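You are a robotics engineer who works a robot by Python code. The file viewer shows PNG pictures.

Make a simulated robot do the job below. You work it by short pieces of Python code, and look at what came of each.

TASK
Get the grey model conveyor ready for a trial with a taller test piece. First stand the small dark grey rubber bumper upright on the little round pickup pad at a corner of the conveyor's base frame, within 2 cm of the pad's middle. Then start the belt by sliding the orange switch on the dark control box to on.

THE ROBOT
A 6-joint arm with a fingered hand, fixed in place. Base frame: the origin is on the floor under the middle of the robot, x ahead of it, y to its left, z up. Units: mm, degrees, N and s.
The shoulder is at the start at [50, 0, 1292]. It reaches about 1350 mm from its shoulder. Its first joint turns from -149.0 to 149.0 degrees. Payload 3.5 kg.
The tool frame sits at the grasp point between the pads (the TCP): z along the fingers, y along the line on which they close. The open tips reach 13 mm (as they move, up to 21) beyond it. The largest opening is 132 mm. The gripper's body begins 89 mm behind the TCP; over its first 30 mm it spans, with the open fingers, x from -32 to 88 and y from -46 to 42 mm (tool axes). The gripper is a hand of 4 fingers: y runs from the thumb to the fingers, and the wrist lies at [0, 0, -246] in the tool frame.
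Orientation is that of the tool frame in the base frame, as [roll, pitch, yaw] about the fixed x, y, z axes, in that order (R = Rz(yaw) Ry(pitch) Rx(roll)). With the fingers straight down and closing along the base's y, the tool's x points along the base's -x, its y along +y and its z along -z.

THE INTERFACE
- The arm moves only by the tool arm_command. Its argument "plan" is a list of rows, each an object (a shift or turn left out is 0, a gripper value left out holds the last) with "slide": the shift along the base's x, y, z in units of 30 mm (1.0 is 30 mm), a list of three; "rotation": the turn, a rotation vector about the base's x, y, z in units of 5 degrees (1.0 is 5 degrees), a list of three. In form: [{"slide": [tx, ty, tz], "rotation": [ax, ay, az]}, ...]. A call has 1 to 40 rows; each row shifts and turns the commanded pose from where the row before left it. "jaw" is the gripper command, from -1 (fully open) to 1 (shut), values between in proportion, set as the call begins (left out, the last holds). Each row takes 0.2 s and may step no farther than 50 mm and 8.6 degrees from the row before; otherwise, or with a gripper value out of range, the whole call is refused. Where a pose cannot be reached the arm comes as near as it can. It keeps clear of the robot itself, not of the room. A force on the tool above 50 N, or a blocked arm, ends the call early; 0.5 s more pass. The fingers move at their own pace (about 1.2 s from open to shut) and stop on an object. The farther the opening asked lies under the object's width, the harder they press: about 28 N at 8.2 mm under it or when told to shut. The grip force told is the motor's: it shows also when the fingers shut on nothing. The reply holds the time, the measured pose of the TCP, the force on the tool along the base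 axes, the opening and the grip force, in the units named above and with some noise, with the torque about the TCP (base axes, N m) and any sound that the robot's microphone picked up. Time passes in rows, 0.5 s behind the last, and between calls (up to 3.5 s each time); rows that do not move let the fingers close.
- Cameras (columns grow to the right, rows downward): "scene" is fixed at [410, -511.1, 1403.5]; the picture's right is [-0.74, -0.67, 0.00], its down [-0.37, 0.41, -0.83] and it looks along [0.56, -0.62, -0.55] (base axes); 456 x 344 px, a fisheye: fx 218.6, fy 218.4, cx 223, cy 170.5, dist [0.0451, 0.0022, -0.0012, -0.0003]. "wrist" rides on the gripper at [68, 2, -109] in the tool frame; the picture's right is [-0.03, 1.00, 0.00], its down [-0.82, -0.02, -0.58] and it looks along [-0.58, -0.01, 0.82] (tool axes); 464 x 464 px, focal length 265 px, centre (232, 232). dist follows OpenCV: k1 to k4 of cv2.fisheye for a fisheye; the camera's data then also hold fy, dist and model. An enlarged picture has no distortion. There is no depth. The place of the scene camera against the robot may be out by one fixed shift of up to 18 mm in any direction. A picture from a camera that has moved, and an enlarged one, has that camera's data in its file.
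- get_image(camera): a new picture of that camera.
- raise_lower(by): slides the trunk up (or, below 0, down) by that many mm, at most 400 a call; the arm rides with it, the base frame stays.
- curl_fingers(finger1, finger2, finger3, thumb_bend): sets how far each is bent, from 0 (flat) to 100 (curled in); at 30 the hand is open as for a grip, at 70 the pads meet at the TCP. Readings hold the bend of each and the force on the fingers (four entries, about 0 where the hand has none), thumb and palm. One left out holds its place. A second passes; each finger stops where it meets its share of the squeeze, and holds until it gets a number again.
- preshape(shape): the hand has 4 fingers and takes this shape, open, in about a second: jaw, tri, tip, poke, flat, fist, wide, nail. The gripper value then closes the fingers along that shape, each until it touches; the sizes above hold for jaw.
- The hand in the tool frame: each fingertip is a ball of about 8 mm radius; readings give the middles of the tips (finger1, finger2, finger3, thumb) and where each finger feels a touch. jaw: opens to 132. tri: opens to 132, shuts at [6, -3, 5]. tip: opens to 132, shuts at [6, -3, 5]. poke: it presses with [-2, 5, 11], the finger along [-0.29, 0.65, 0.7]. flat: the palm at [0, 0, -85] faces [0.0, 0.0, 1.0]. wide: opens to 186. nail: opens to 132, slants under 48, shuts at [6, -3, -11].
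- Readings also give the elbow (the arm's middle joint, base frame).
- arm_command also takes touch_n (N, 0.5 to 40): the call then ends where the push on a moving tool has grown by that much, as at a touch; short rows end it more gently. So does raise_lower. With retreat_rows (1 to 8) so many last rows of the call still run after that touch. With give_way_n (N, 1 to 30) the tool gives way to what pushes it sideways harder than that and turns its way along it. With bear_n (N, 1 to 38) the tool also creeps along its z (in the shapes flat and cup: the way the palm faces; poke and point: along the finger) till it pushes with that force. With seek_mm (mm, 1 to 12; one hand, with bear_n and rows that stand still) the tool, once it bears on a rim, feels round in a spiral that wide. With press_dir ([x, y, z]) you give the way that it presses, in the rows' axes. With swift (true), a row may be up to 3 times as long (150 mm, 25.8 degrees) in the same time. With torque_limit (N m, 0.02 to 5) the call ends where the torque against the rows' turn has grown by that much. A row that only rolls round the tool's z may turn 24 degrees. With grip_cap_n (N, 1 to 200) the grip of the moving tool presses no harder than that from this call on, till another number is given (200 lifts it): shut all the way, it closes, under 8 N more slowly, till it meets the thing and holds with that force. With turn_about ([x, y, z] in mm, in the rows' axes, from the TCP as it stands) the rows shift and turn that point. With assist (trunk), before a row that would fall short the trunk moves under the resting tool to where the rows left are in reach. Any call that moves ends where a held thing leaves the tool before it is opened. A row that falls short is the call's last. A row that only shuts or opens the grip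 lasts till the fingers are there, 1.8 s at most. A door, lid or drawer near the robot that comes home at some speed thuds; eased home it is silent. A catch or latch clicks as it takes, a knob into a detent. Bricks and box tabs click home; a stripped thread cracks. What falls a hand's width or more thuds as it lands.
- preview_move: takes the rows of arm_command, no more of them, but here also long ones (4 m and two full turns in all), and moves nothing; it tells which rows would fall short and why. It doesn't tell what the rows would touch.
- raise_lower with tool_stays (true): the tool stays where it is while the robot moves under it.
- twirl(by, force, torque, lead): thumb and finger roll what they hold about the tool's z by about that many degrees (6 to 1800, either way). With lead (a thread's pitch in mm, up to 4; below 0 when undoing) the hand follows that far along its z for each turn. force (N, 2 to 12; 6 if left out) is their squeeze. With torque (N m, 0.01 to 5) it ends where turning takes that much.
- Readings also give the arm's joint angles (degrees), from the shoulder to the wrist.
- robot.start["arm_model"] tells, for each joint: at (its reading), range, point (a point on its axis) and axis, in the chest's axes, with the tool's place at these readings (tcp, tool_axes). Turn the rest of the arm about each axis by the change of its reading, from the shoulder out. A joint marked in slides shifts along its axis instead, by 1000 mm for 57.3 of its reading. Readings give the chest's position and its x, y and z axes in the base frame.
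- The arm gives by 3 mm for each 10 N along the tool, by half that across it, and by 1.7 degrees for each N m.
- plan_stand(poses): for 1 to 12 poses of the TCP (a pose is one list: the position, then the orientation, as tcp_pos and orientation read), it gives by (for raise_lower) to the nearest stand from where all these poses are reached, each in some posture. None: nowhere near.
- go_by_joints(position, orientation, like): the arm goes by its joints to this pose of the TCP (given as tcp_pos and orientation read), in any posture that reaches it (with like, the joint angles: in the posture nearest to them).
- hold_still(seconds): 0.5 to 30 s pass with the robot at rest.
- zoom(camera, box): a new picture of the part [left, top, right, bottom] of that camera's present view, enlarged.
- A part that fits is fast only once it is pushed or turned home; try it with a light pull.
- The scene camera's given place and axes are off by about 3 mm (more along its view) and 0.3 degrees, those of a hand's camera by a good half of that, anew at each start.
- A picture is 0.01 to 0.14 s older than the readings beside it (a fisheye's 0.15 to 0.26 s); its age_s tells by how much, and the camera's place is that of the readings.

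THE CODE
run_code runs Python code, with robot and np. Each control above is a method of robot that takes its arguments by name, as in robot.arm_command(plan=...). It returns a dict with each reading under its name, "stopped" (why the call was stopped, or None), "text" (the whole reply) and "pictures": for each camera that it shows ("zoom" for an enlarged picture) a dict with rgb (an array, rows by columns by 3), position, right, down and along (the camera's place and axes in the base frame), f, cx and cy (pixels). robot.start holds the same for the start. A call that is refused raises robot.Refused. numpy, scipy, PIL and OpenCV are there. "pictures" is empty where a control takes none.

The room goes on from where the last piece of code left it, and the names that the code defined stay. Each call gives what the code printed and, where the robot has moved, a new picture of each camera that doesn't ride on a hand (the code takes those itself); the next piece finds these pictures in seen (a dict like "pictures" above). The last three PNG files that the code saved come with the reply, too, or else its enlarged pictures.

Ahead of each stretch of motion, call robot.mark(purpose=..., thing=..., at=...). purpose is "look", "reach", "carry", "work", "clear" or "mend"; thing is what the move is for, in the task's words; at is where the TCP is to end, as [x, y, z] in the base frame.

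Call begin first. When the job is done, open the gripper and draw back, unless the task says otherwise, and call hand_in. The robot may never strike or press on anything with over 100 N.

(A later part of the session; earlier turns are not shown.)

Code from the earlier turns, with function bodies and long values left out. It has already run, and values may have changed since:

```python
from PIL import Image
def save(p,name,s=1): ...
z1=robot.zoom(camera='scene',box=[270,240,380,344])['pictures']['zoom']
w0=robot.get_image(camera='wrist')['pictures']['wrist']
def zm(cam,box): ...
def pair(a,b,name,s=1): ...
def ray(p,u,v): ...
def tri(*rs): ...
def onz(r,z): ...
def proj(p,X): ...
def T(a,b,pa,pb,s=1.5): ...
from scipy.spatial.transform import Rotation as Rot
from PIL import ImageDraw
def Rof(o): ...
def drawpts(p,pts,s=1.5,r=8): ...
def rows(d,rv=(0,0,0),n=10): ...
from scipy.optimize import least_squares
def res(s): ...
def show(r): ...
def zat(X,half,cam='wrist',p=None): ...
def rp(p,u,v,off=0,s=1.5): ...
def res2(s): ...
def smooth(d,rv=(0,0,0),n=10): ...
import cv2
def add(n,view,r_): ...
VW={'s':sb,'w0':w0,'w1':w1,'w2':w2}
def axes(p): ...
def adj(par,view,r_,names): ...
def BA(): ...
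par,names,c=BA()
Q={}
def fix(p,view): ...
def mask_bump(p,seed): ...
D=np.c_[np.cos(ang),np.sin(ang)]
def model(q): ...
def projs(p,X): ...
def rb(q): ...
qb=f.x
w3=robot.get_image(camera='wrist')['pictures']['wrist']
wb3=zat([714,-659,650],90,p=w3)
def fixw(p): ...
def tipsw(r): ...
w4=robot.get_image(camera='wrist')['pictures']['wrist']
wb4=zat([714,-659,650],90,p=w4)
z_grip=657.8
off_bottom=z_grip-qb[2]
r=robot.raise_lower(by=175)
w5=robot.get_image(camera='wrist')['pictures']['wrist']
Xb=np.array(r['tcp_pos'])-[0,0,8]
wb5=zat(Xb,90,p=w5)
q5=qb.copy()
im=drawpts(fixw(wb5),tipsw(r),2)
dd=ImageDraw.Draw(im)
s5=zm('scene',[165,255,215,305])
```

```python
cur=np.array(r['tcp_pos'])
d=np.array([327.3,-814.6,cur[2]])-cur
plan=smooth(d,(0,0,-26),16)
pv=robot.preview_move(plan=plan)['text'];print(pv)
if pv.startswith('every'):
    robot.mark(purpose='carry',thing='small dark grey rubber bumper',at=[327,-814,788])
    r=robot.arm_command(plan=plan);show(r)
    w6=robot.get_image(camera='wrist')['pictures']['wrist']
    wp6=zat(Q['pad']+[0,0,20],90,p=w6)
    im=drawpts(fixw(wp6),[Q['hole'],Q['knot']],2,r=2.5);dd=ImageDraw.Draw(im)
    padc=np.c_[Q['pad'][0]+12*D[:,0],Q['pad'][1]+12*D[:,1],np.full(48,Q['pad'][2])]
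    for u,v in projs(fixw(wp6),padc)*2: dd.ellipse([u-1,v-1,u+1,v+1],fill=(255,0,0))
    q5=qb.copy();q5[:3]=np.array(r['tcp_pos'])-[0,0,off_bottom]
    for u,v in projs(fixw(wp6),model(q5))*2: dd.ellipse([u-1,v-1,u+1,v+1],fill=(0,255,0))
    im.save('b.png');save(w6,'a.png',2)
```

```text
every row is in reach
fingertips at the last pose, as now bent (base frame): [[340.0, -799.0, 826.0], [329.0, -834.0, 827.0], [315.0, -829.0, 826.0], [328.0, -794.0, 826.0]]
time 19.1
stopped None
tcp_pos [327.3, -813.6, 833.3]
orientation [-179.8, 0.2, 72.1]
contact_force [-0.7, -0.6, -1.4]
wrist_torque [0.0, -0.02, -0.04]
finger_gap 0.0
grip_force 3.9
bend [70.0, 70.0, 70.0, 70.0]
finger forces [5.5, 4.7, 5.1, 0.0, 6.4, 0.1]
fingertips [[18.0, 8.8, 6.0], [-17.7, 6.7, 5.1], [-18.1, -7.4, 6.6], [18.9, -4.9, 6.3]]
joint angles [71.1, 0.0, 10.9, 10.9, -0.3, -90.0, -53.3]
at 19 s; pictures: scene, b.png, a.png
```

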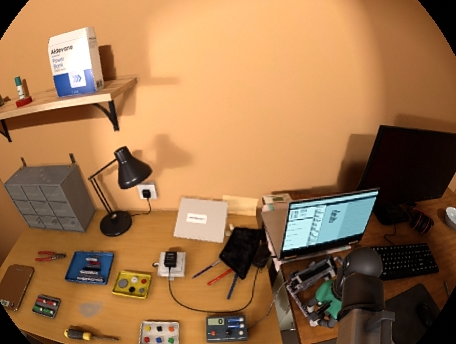

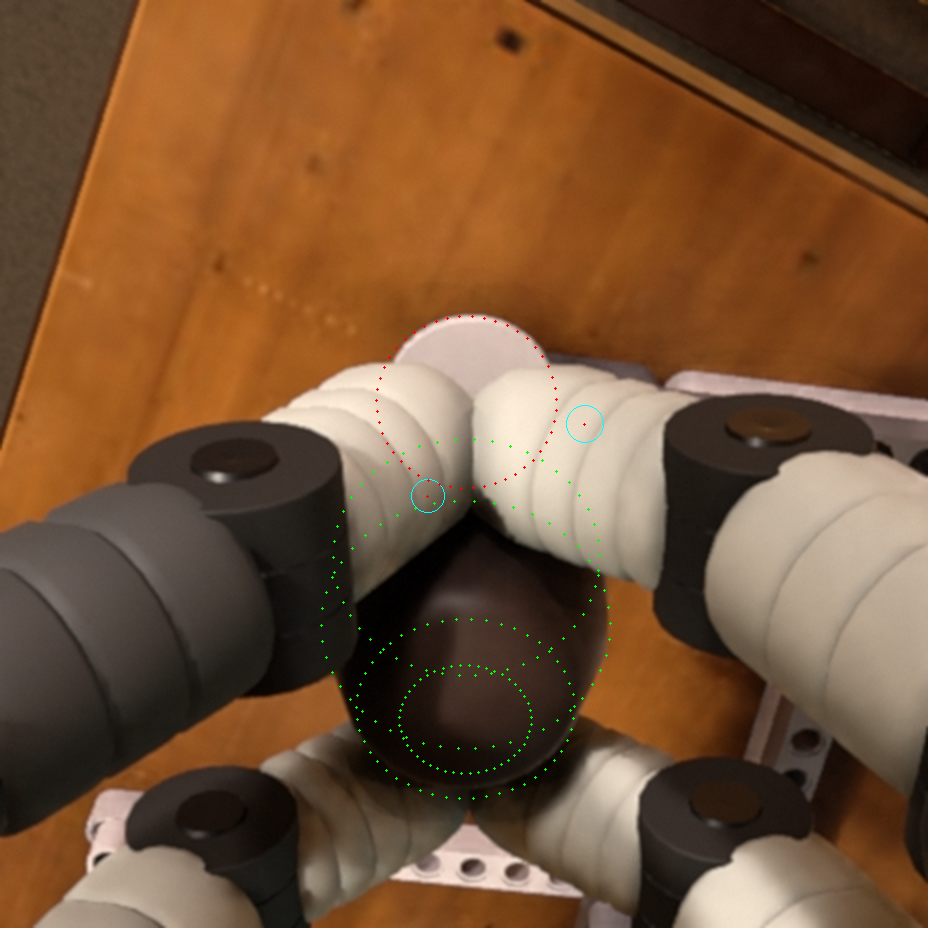

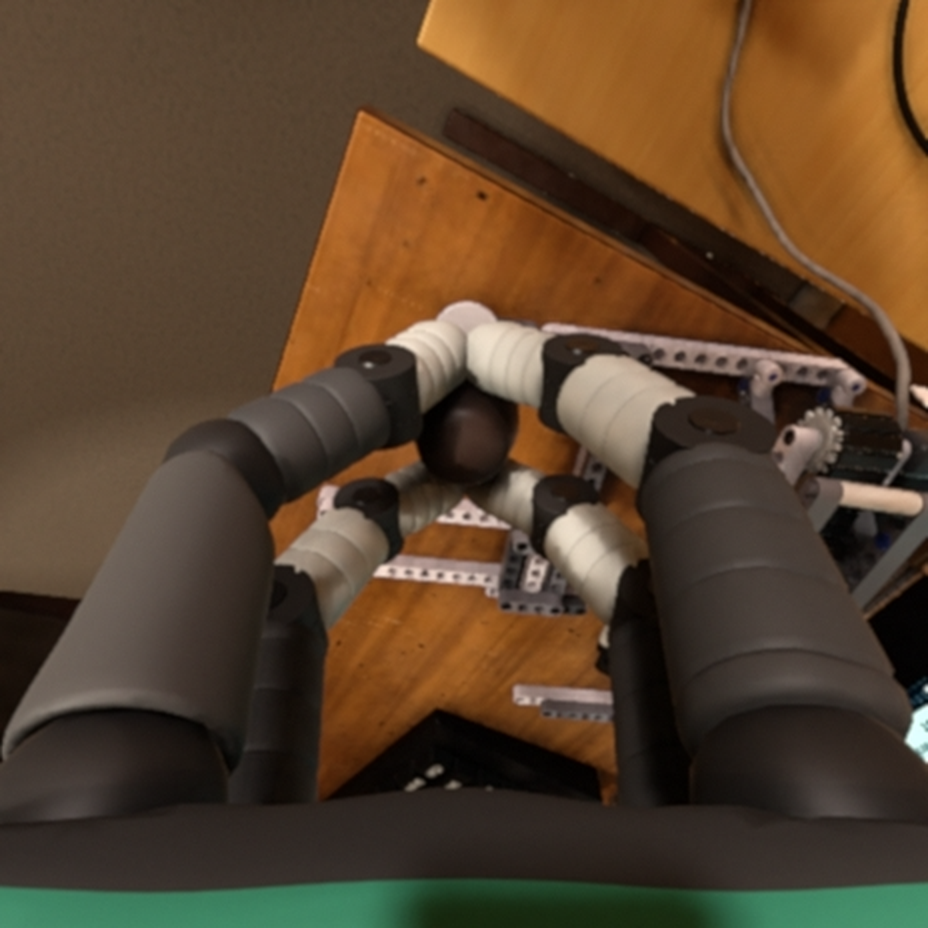

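```python
robot.mark(purpose='carry',thing='small dark grey rubber bumper',at=[327,-814,788])
r=robot.raise_lower(by=-46.5,touch_n=2.5);print(r['text'])
w7=robot.get_image(camera='wrist')['pictures']['wrist']
wp7=zat(Q['pad']+[0,0,15],90,p=w7)
im=drawpts(fixw(wp7),[Q['hole'],Q['knot']],2,r=2.5);dd=ImageDraw.Draw(im)
q5=qb.copy();q5[:3]=Q['pad']
for u,v in projs(fixw(wp7),model(q5))*2: dd.ellipse([u-1,v-1,u+1,v+1],fill=(0,255,0))
im.save('b.png');save(w7,'a.png',2)
```

```text
time: 22.6
tcp_pos: [326.8, -814.6, 788.4]
orientation: [-179.8, 0.2, 72.1]
contact_force: [0.4, -0.1, 1.4]
wrist_torque: [0.0, -0.01, 0.01]
finger_gap: 0.0
grip_force: 4.5
shape: jaw
bend: [70.0, 70.0, 70.0, 70.0]
finger forces: [6.2, 5.4, 5.8, 0.0, 7.1, 0.1]
fingertips: [[17.8, 7.9, 4.9], [-18.1, 7.6, 4.7], [-18.3, -7.7, 4.2], [18.9, -4.8, 4.7]]
touch: [[15.1, 3.0, 4.9], [-14.0, 3.9, 4.1], [-13.8, -4.2, 5.0], [14.9, -1.9, 5.4]]
joint angles: [71.1, 0.0, 10.9, 10.9, -0.3, -90.0, -53.3]
elbow: [295.6, -719.0, 1033.0]
trunk travel left (down, up): [-700.0, 270.0]
chest position: [-0.4, 0.8, 1035.4]
chest axes: [[1.0, 0.0, 0.0001], [0.0, 1.0, -0.0002], [-0.0001, 0.0002, 1.0]]
stopped: the force on the tool changed by as much as was asked; the commanded pose is now the measured one
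at 23 s; pictures: scene, b.png, a.png
```

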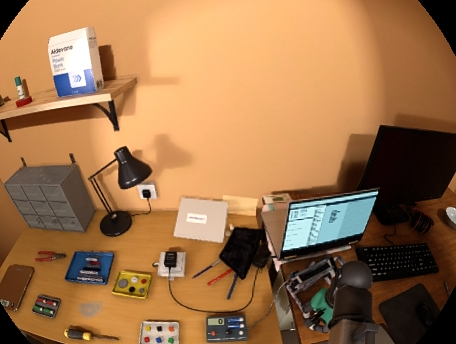

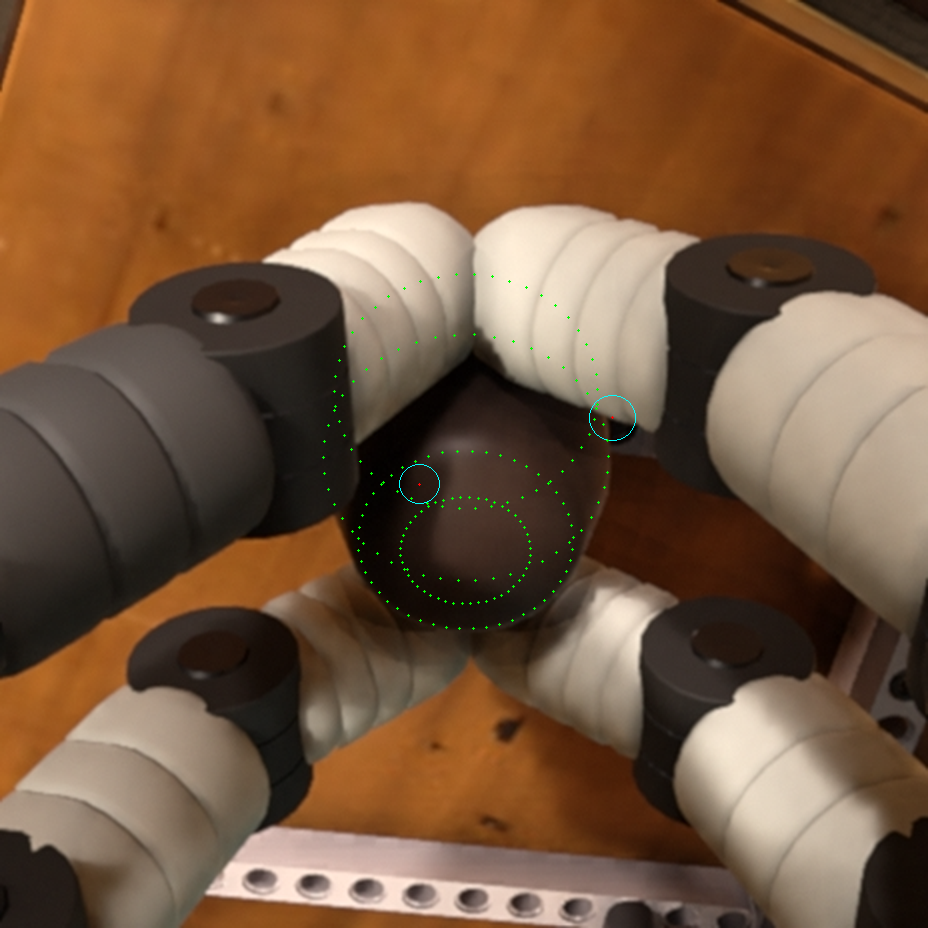

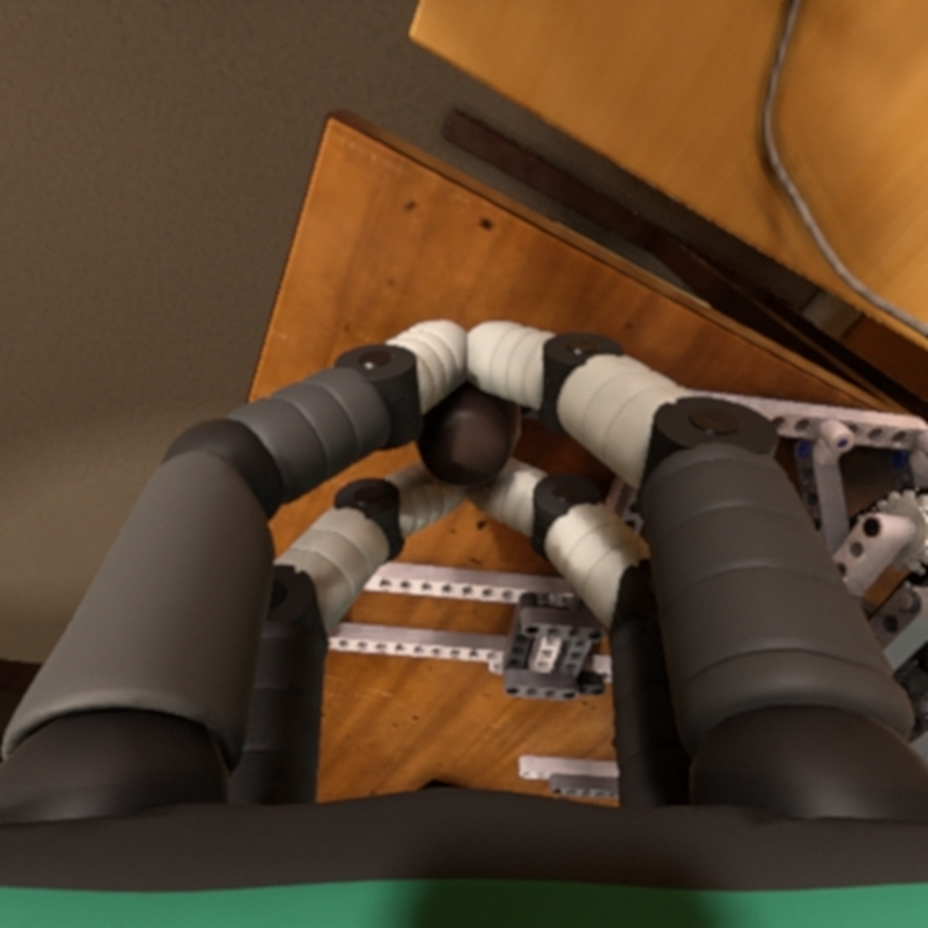

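```python
robot.mark(purpose='clear',thing='small dark grey rubber bumper',at=[327,-814,833])
r=robot.arm_command(plan=[{'slide':[0,0,0]}],jaw=0.42);show(r)
if r['finger_gap']>28 and max(r['finger forces'])<0.5:
    r=robot.raise_lower(by=45);show(r)
w8=robot.get_image(camera='wrist')['pictures']['wrist']
wp8=zat(Q['pad']+[0,0,15],60,p=w8)
im=drawpts(fixw(wp8),[Q['hole'],Q['knot']],2,r=2.5);dd=ImageDraw.Draw(im)
for u,v in projs(fixw(wp8),model(q5))*2: dd.ellipse([u-1,v-1,u+1,v+1],fill=(0,255,0))
im.save('b.png');save(w8,'a.png',2)
```

```text
time 23.9
stopped None
tcp_pos [326.4, -814.5, 788.3]
orientation [-179.8, 0.2, 72.1]
contact_force [-0.7, 0.1, 1.1]
wrist_torque [0.04, 0.01, -0.01]
finger_gap 37.9
grip_force 5.6
bend [64.0, 64.0, 61.0, 57.0]
finger forces [0.0, 0.0, 2.6, 0.0, 3.0, 0.1]
fingertips [[17.7, 19.7, 3.3], [-17.5, 19.5, 3.6], [-18.2, -23.3, 3.0], [19.1, -26.5, 3.7]]
joint angles [71.1, 0.0, 10.9, 10.9, -0.3, -90.0, -53.3]
at 24 s; pictures: scene, b.png, a.png
```

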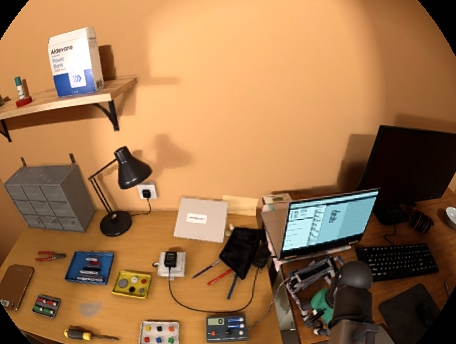

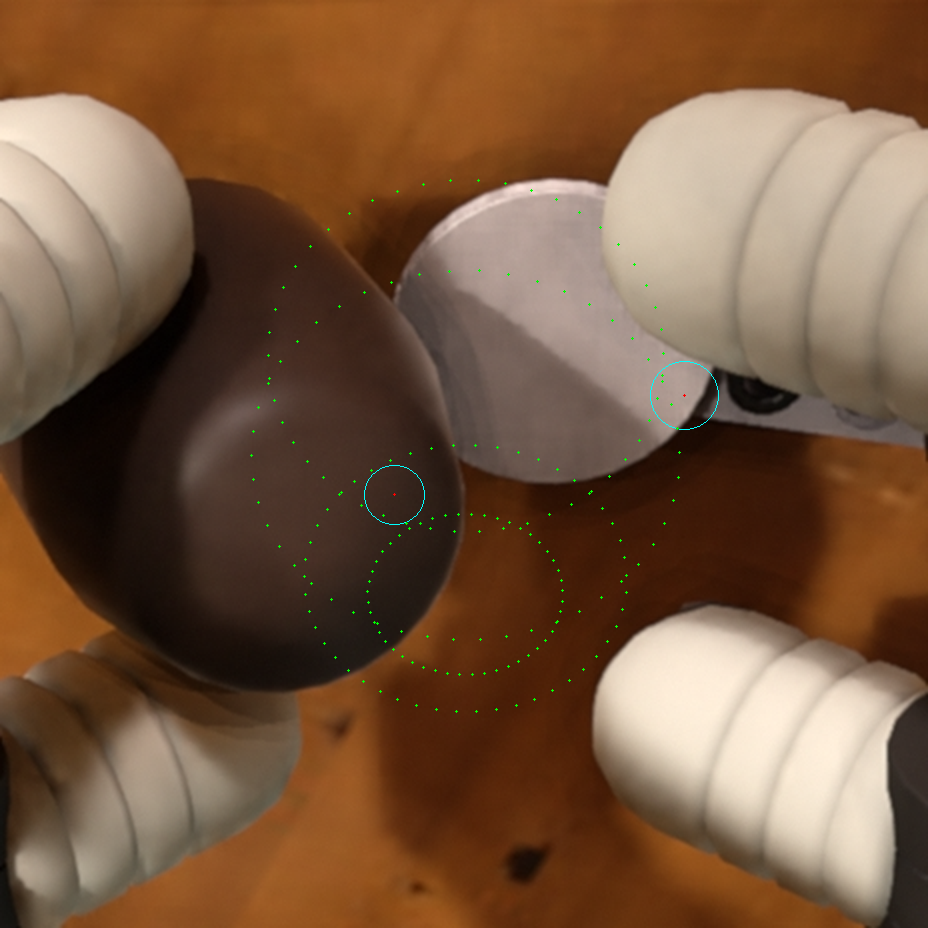

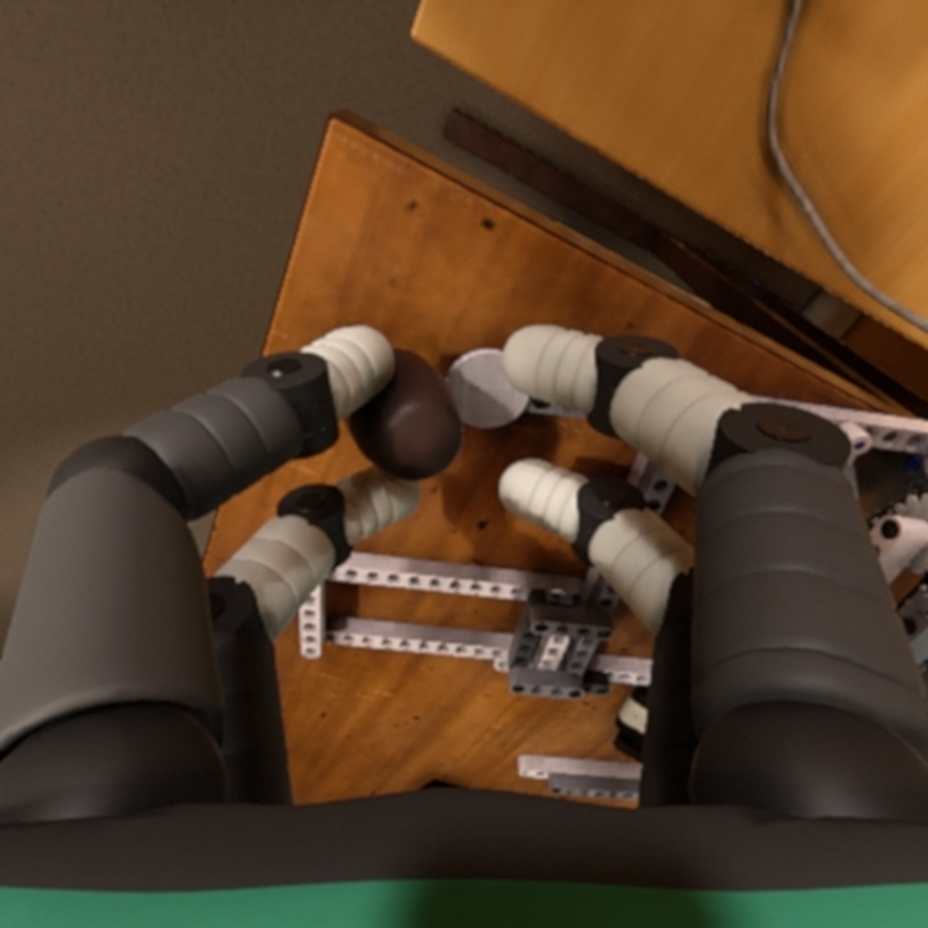

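```python
print(r['text'])
g=robot.get_image(camera='wrist');print(g['text'])
w9=g['pictures']['wrist']
wp9=zm('wrist',[130,130,310,310])
save(w9,'a.png',2);save(wp9,'b.png',2)
s9=zm('scene',[292,294,342,344]);save(s9,'c.png',2)
```

```text
time: 23.9
tcp_pos: [326.4, -814.5, 788.3]
orientation: [-179.8, 0.2, 72.1]
contact_force: [-0.7, 0.1, 1.1]
mean force: [-0.06, 0.13, 0.69]
wrist_torque: [0.04, 0.01, -0.01]
finger_gap: 37.9
grip_force: 5.6
shape: jaw
bend: [64.0, 64.0, 61.0, 57.0]
finger forces: [0.0, 0.0, 2.6, 0.0, 3.0, 0.1]
fingertips: [[17.7, 19.7, 3.3], [-17.5, 19.5, 3.6], [-18.2, -23.3, 3.0], [19.1, -26.5, 3.7]]
touch: [-, -, [-13.5, -22.7, 3.7], [13.5, -22.5, 3.7]]
joint angles: [71.1, 0.0, 10.9, 10.9, -0.3, -90.0, -53.3]
elbow: [295.6, -719.0, 1033.0]
joints allow a turn about the tool's z of: [220.0, -110.0]
trunk travel left (down, up): [-700.0, 270.0]
chest position: [-0.4, 0.7, 1035.5]
chest axes: [[1.0, 0.0, 0.0001], [0.0, 1.0, -0.0001], [-0.0001, 0.0001, 1.0]]
taken
at 24 s; pictures: a.png, b.png, c.png
```

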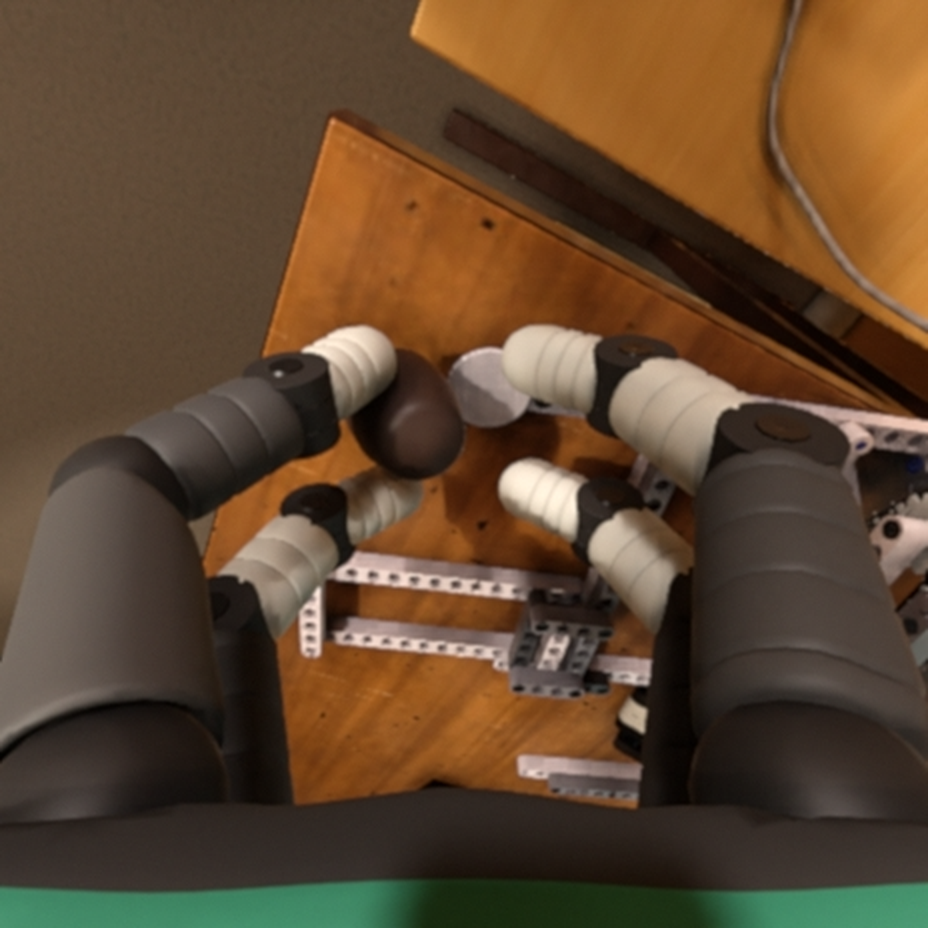

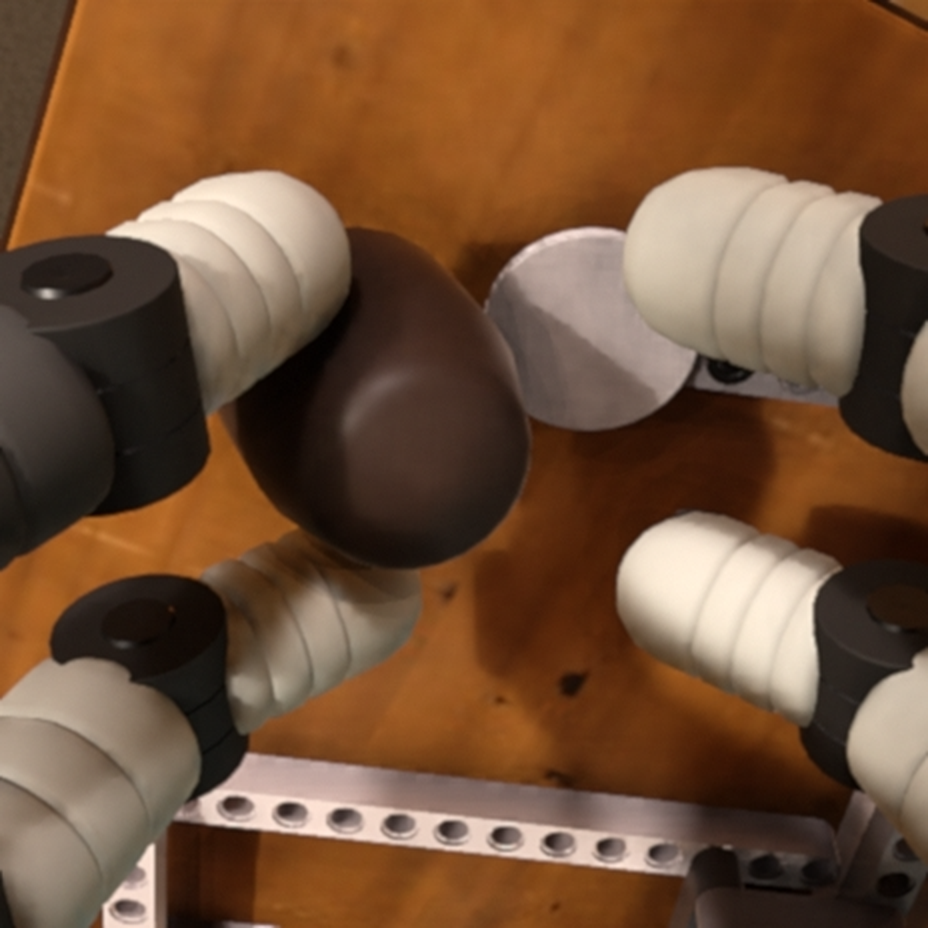

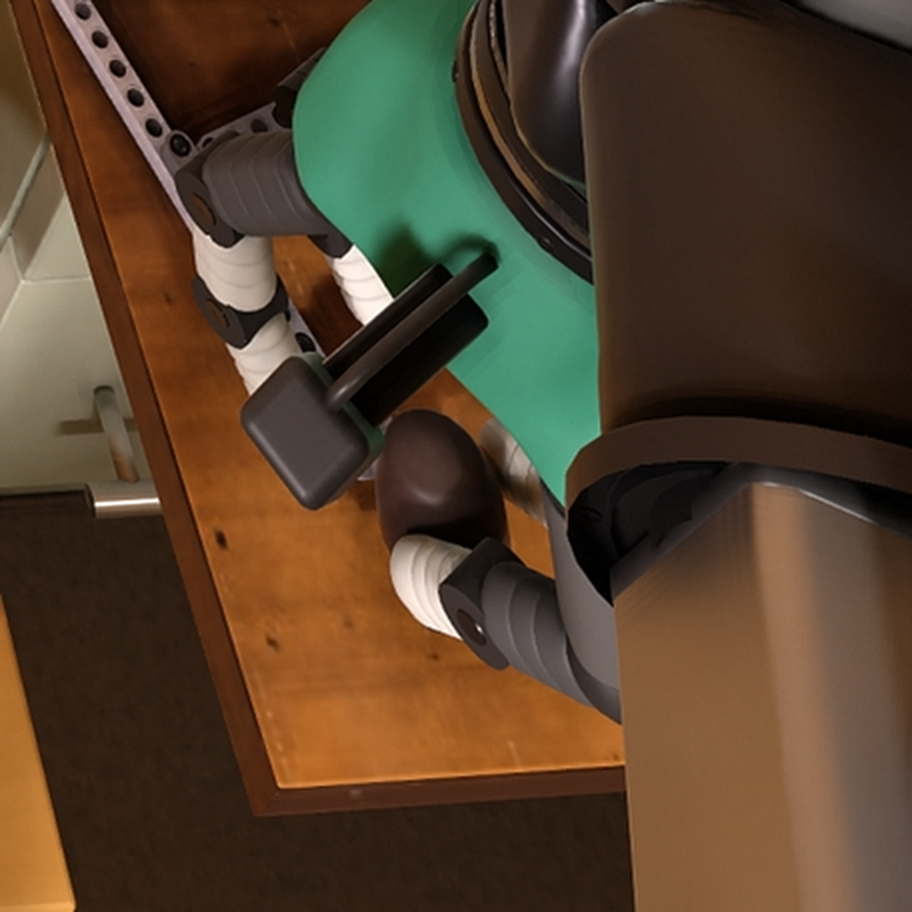

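```python
Rt=Rof(r['orientation']);pt=np.array([326.6,-814.5,788.3])
def model_t(q):
    # q: point on the axis at h=14 (tool frame), tilt about tool x and y (deg)
    X=model(np.r_[0,0,-14,qb[3:]])*[1,1,-1]
    return pt+(Rt@(Rot.from_rotvec(np.radians([q[3],q[4],0])).apply(X)+q[:3]).T).T
pw=fixw(wp9);ps=fix(s9,'s')
ow=np.array([(360,227),(395,234),(430,255),(470,295),(510,352),(524,400),(531,445),(520,495),(490,535),(450,561),(402,569),(350,558),(305,531),(268,492),(240,447),(222,410)])/2
os_=np.array([(422,409),(450,418),(478,445),(497,480),(507,520),(395,420),(381,450),(375,490),(380,525),(389,550)])/2
def sil(p,X,pts):
    h=cv2.convexHull(projs(p,X).astype(np.float32))
    return np.array([cv2.pointPolygonTest(h,(float(u),float(v)),True) for u,v in pts])*((X[0]-p['position'])@p['along'])/p['f']
def rf(q):
    X=model_t(q);return np.r_[sil(pw,X,ow),0.5*sil(ps,X,os_),0.5*(q[0]-0.4)]
f=least_squares(rf,[0,-18,4,20,0],diff_step=None,x_scale=[1,1,1,3,3],jac='3-point',method='trf',**{}) if False else None
from scipy.optimize import minimize
best=min((minimize(lambda q:(rf(q)**2).sum(),[0,-18,4,t,0],method='Powell') for t in (10,25,35)),key=lambda o:o.fun)
qt=best.x;print(qt,best.fun,rf(qt))
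X=model_t(qt);print('lowest',X[np.argmin(X[:,2])],'bottom centre',X[:48].mean(0))
padpts=np.array([(487,305),(510,258),(545,234),(590,227),(620,230),(695,358),(675,395),(635,422),(585,431),(545,422)])/2
PP=np.array([onz(ray(pw,u,v),767.1) for u,v in padpts])[:,:2]
fc=least_squares(lambda c:np.linalg.norm(PP-c[:2],axis=1)-c[2],[333,-816,12]);print('pad',fc.x,'tool',Rt.T@(np.r_[fc.x[:2],767.1]-pt))
ims=[]
for p in (pw,ps):
    im=cv2.resize(p['rgb'],None,fx=1.5,fy=1.5)
    for u,v in projs(p,X)*1.5: cv2.circle(im,(int(u),int(v)),1,(0,255,0),-1)
    ims.append(im[:684,:684])
Image.fromarray(np.hstack(ims)).save('a.png')
```

```text
[  0.85 -14.49   8.11  22.41  -1.08] 3.852082082363109 [-0.13 -0.11 -0.03 -0.2  -0.21 -0.68 -0.66 -0.15  0.05  0.02  0.11 -0.49
 -0.56  0.31  0.05 -0.02  0.85  0.52 -0.12 -0.06 -0.2   0.69  0.73  0.15
  0.19 -0.03  0.23]
lowest [ 320.18 -811.95  761.9 ] bottom centre [ 307.82 -807.88  767.32]
pad [ 333.64 -814.25   11.97] tool [ 2.48  6.7  21.17]
at 24 s; pictures: a.png
```

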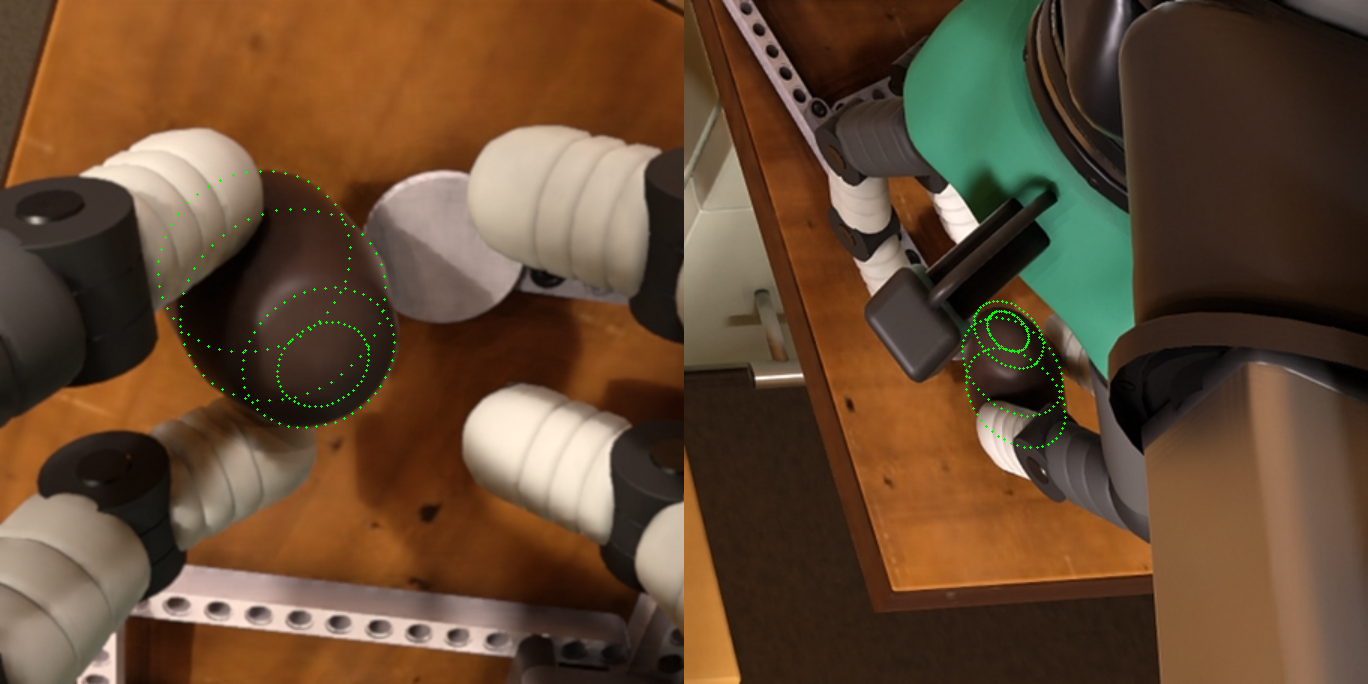

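```python
robot.mark(purpose='mend',thing='small dark grey rubber bumper',at=[333.6,-814.3,802])
r=robot.raise_lower(by=14);print(r['text'])
wa=zm('wrist',[130,130,310,310]);save(wa,'a.png',2)
```

```text
time: 24.9
tcp_pos: [327.0, -814.2, 803.4]
orientation: [-179.8, 0.2, 72.1]
contact_force: [-0.8, -0.8, 0.3]
wrist_torque: [0.01, 0.01, 0.03]
finger_gap: 37.1
grip_force: 0.9
shape: jaw
bend: [60.0, 60.0, 60.0, 59.0]
finger forces: [0.0, 0.0, 2.1, 0.0, 2.0, 0.1]
fingertips: [[18.3, 24.2, 4.7], [-17.5, 25.7, 4.6], [-16.9, -24.0, 4.1], [18.7, -26.5, 5.7]]
touch: [-, -, [-12.2, -21.0, 4.6], [12.4, -22.4, 6.4]]
joint angles: [71.1, 0.0, 10.9, 10.9, -0.3, -89.9, -53.3]
elbow: [294.0, -716.4, 1049.4]
trunk travel left (down, up): [-714.0, 256.0]
chest position: [-0.6, 0.0, 1049.0]
chest axes: [[1.0, 0.0, 0.0], [0.0, 1.0, 0.0], [0.0, 0.0, 1.0]]
at 25 s; pictures: scene, a.png
```

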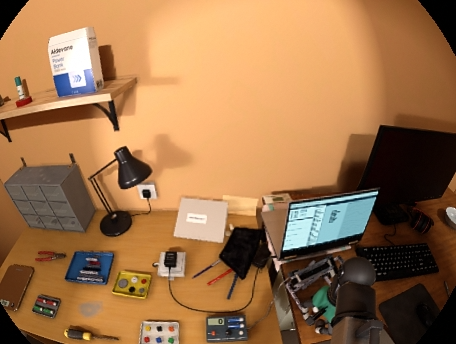

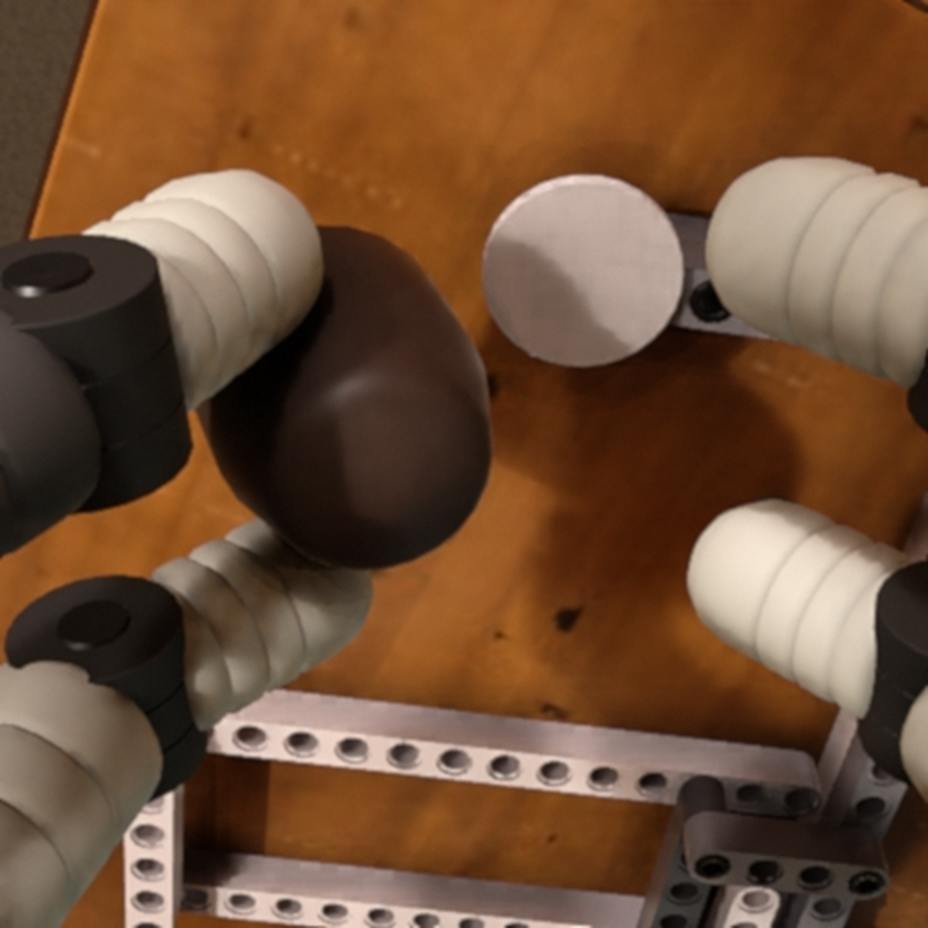

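```python
pa=fixw(wa)
padpts=np.array([(482,268),(497,218),(535,186),(582,174),(630,184),(668,215),(684,270),(672,318),(635,355),(585,367),(532,355),(495,318)])/2
PP=np.array([onz(ray(pa,u,v),766.8) for u,v in padpts])[:,:2]
fc=least_squares(lambda c:np.linalg.norm(PP-c[:2],axis=1)-c[2],[333,-816,12]);print('pad',fc.x,fc.fun)
pad=np.r_[fc.x[:2],767.1]
d=np.r_[pad[:2]-np.array([326.8,-814.4]),0];print(d)
robot.mark(purpose='mend',thing='small dark grey rubber bumper',at=[float(pad[0]),float(pad[1]),803])
r=robot.arm_command(plan=smooth(d,n=5)+[{'slide':[0,0,0]}]*5,jaw=1,grip_cap_n=6);print(r['text'])
wa=zm('wrist',[130,130,310,310]);sa=zm('scene',[288,290,338,340])
q5=qb.copy();q5[:3]=np.array(r['tcp_pos'])-[0,0,off_bottom]
im=drawpts(fixw(wa),tipsw(r),2);dd=ImageDraw.Draw(im)
for u,v in projs(fixw(wa),model(q5))*2: dd.ellipse([u-1,v-1,u+1,v+1],fill=(0,255,0))
im.save('a.png');save(sa,'b.png',2)
```

```text
pad [ 332.97 -813.8    11.92] [-0.23  0.13  0.14  0.15  0.05 -0.09 -0.35 -0.03  0.31  0.13  0.05 -0.27]
[6.17 0.6  0.  ]
time: 27.4
tcp_pos: [332.0, -814.5, 803.8]
orientation: [-179.8, 0.2, 72.1]
contact_force: [-1.3, -0.5, -0.5]
mean force: [0.19, -0.06, -0.41]
wrist_torque: [0.0, -0.03, -0.01]
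finger_gap: 7.2
grip_force: 4.3
shape: jaw
bend: [71.0, 71.0, 70.0, 67.0]
finger forces: [1.3, 0.0, 2.5, 0.1, 2.0, 0.0]
fingertips: [[17.3, 6.7, 4.0], [-17.5, 7.8, 4.0], [-18.1, -8.6, 2.9], [18.5, -11.0, 4.3]]
touch: [[11.5, 5.6, 5.8], -, [-13.4, -5.7, 6.5], [12.7, -7.8, 4.2]]
joint angles: [70.7, 0.0, 10.9, 10.9, -0.3, -90.0, -52.9]
elbow: [301.3, -718.0, 1048.7]
joints allow a turn about the tool's z of: [220.0, -120.0]
trunk travel left (down, up): [-714.0, 256.0]
chest position: [-0.6, 0.0, 1048.6]
chest axes: [[1.0, 0.0, 0.0], [0.0, 1.0, 0.0], [0.0, 0.0, 1.0]]
at 27 s; pictures: scene, a.png, b.png
```

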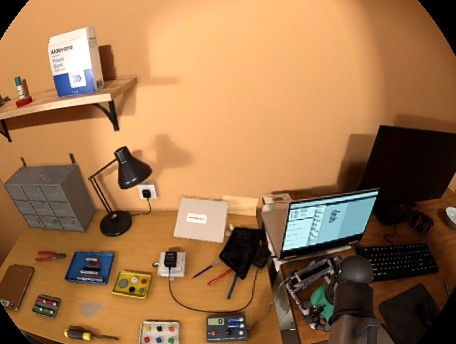

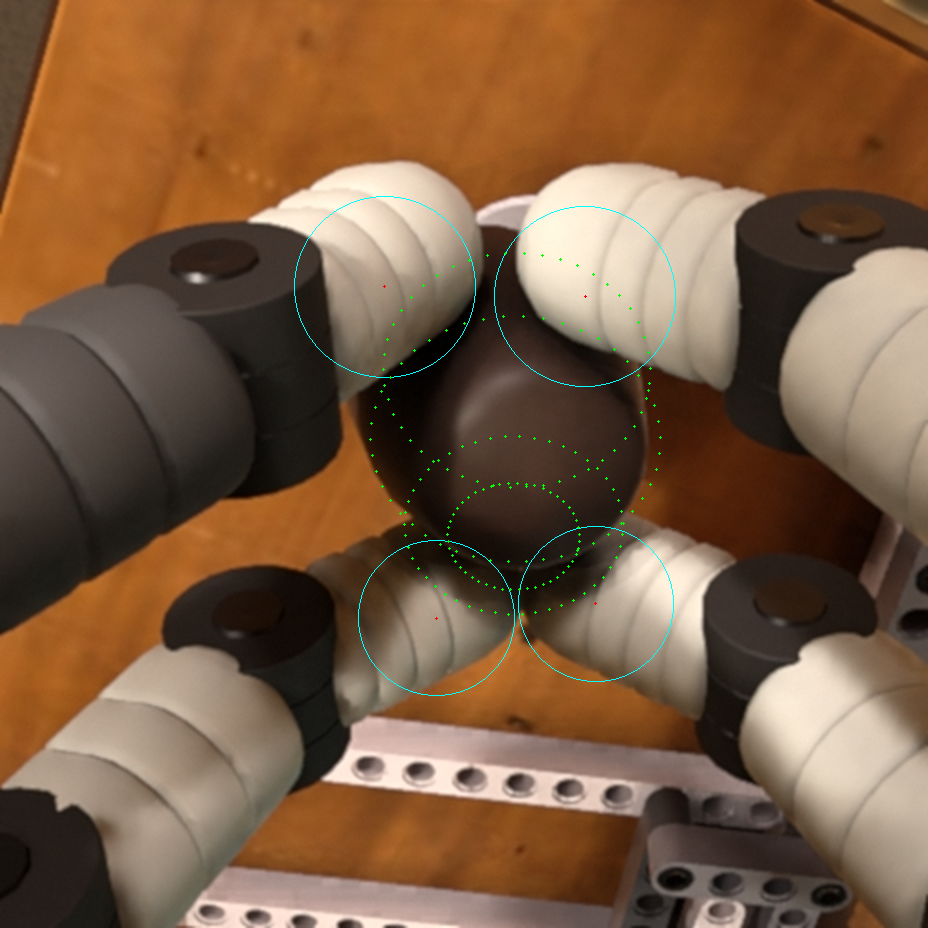

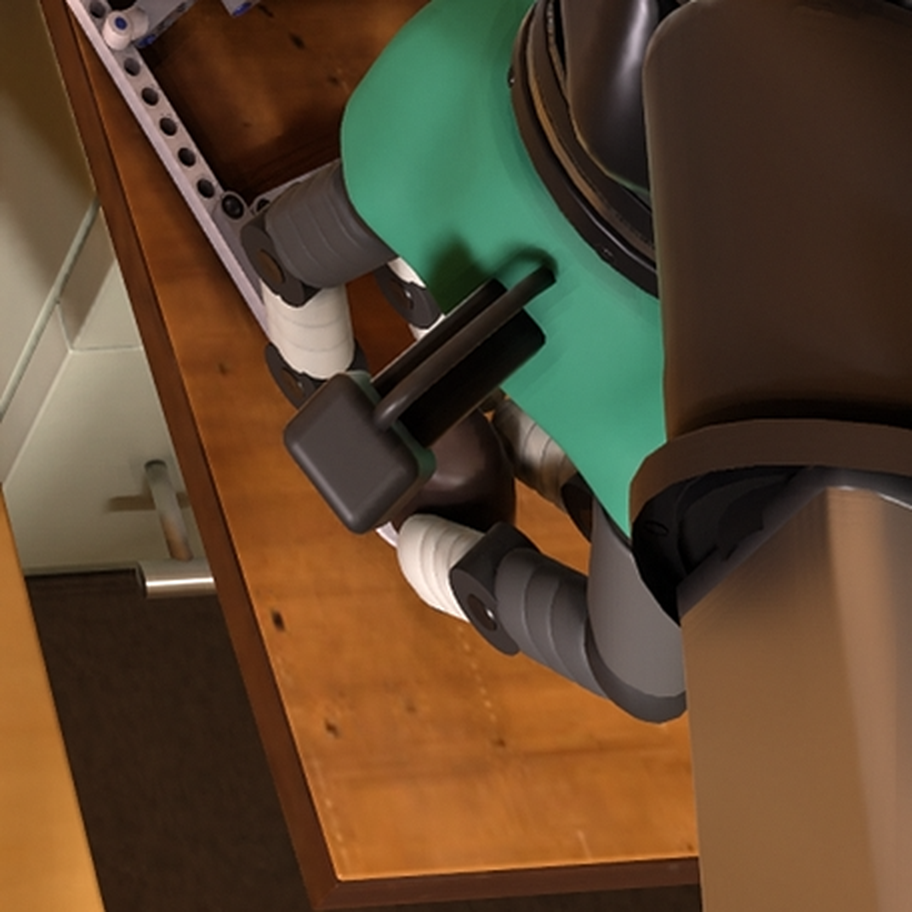

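```python
wa=zm('wrist',[180,150,290,260]);sa=zm('scene',[303,304,328,329])
def gam(p,g=0.55): 
    q=dict(p);q['rgb']=(255*(p['rgb']/255.)**g).astype(np.uint8);return q
save(gam(wa),'a.png',2);save(gam(sa),'b.png',2)
```

```text
at 27 s; pictures: a.png, b.png
```

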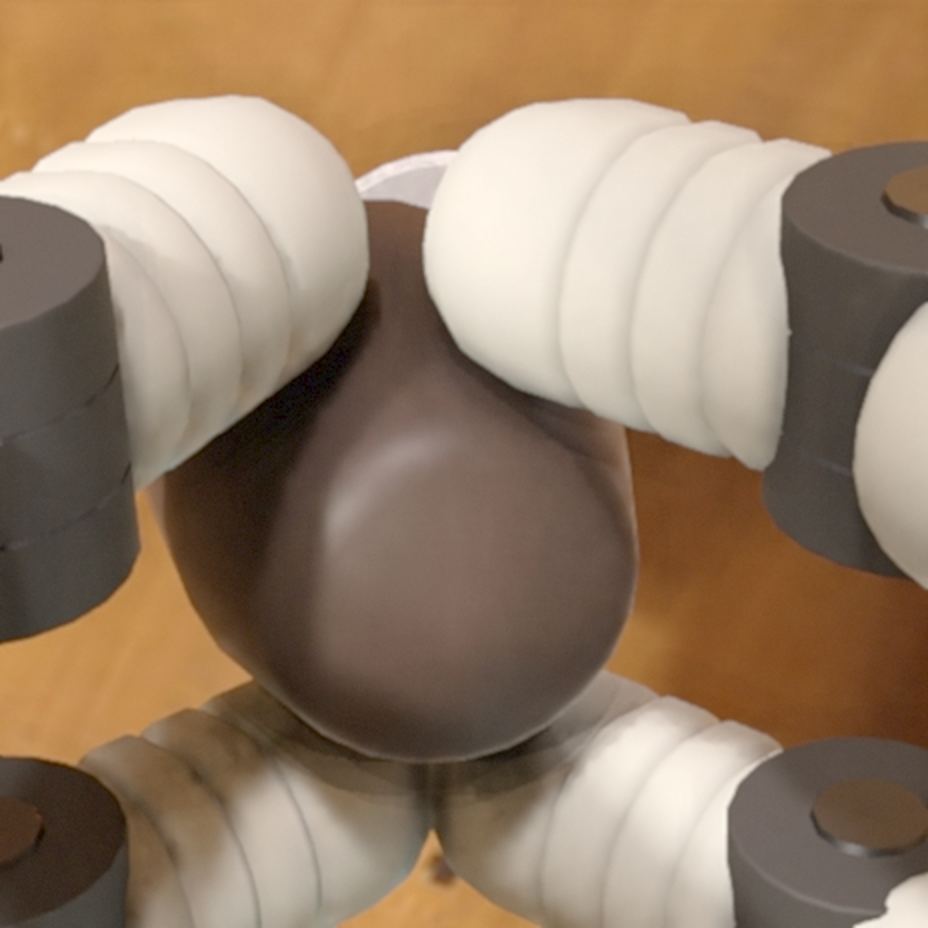

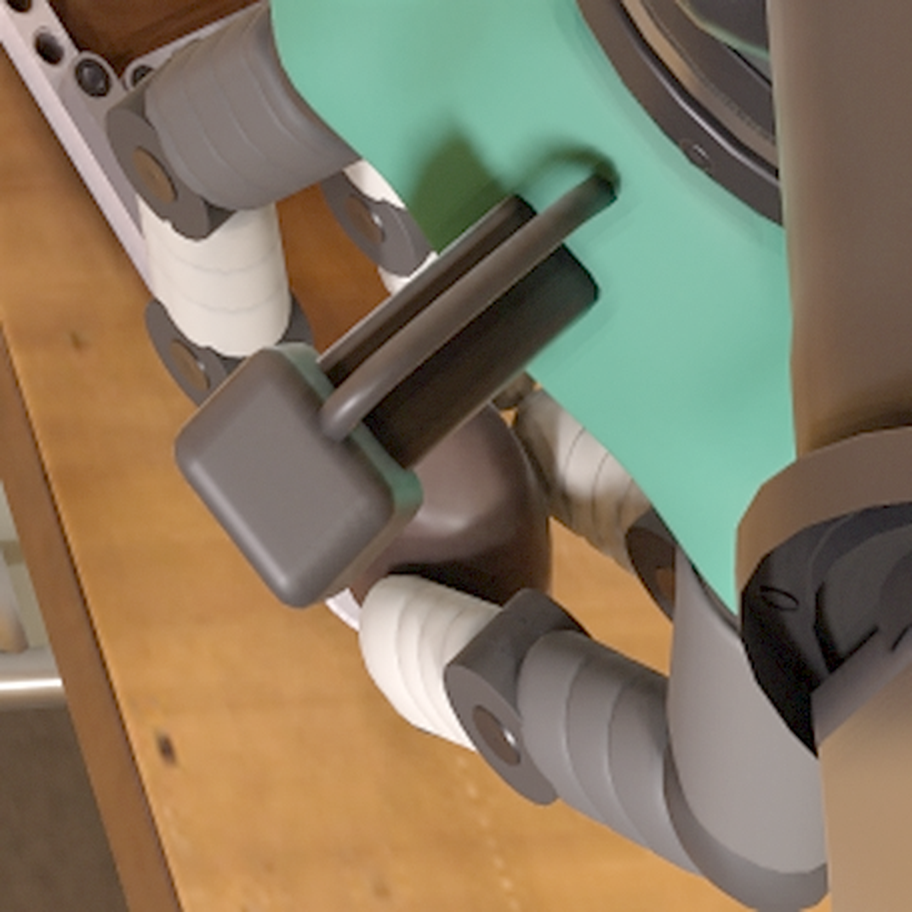

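```python
pt=np.array([332.4,-814.3,803.3])
pw=fixw(wa);ps=fix(sa,'s')
ow=np.array([(368,200),(400,202),(426,209),(626,430),(634,490),(639,555),(632,605),(608,660),(570,707),(520,743),(470,759),(425,762),(360,753),(305,720),(255,678),(215,640),(185,580),(160,525),(147,492)])/2
os_=np.array([(495,405),(520,440),(540,485),(550,530),(552,580),(352,588)])/2
def rf(q):
    X=model_t(q);return np.r_[sil(pw,X,ow),0.5*sil(ps,X,os_),0.5*(q[0]-0.3)]
for t in (0,10,20):
    o=minimize(lambda q:(rf(q)**2).sum(),[0,-2,9,t,0],method='Powell');o=minimize(lambda q:(rf(q)**2).sum(),o.x,method='Nelder-Mead');print(o.x,o.fun)
qt=o.x
X=model_t(qt);print('lowest',X[np.argmin(X[:,2])],'bottom centre',X[:48].mean(0),'mid',X[48:96].mean(0))
ims=[]
for p in (pw,ps):
    im=cv2.resize(gam(p)['rgb'],None,fx=1.5,fy=1.5)
    for u,v in projs(p,X)*1.5: cv2.circle(im,(int(u),int(v)),1,(0,255,0),-1)
    ims.append(im[:684,:684])
Image.fromarray(np.hstack(ims)).save('a.png')
```

```text
[ 0.96 -1.43 10.58 16.24 -0.88] 3.668575184166946
[ 0.96 -1.43 10.58 16.23 -0.89] 3.668572459299472
[ 0.96 -1.43 10.59 16.24 -0.89] 3.6685701641726043
lowest [ 340.74 -814.41  775.3 ] bottom centre [ 327.44 -812.    779.29] mid [ 331.25 -812.96  792.6 ]
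at 27 s; pictures: a.png
```

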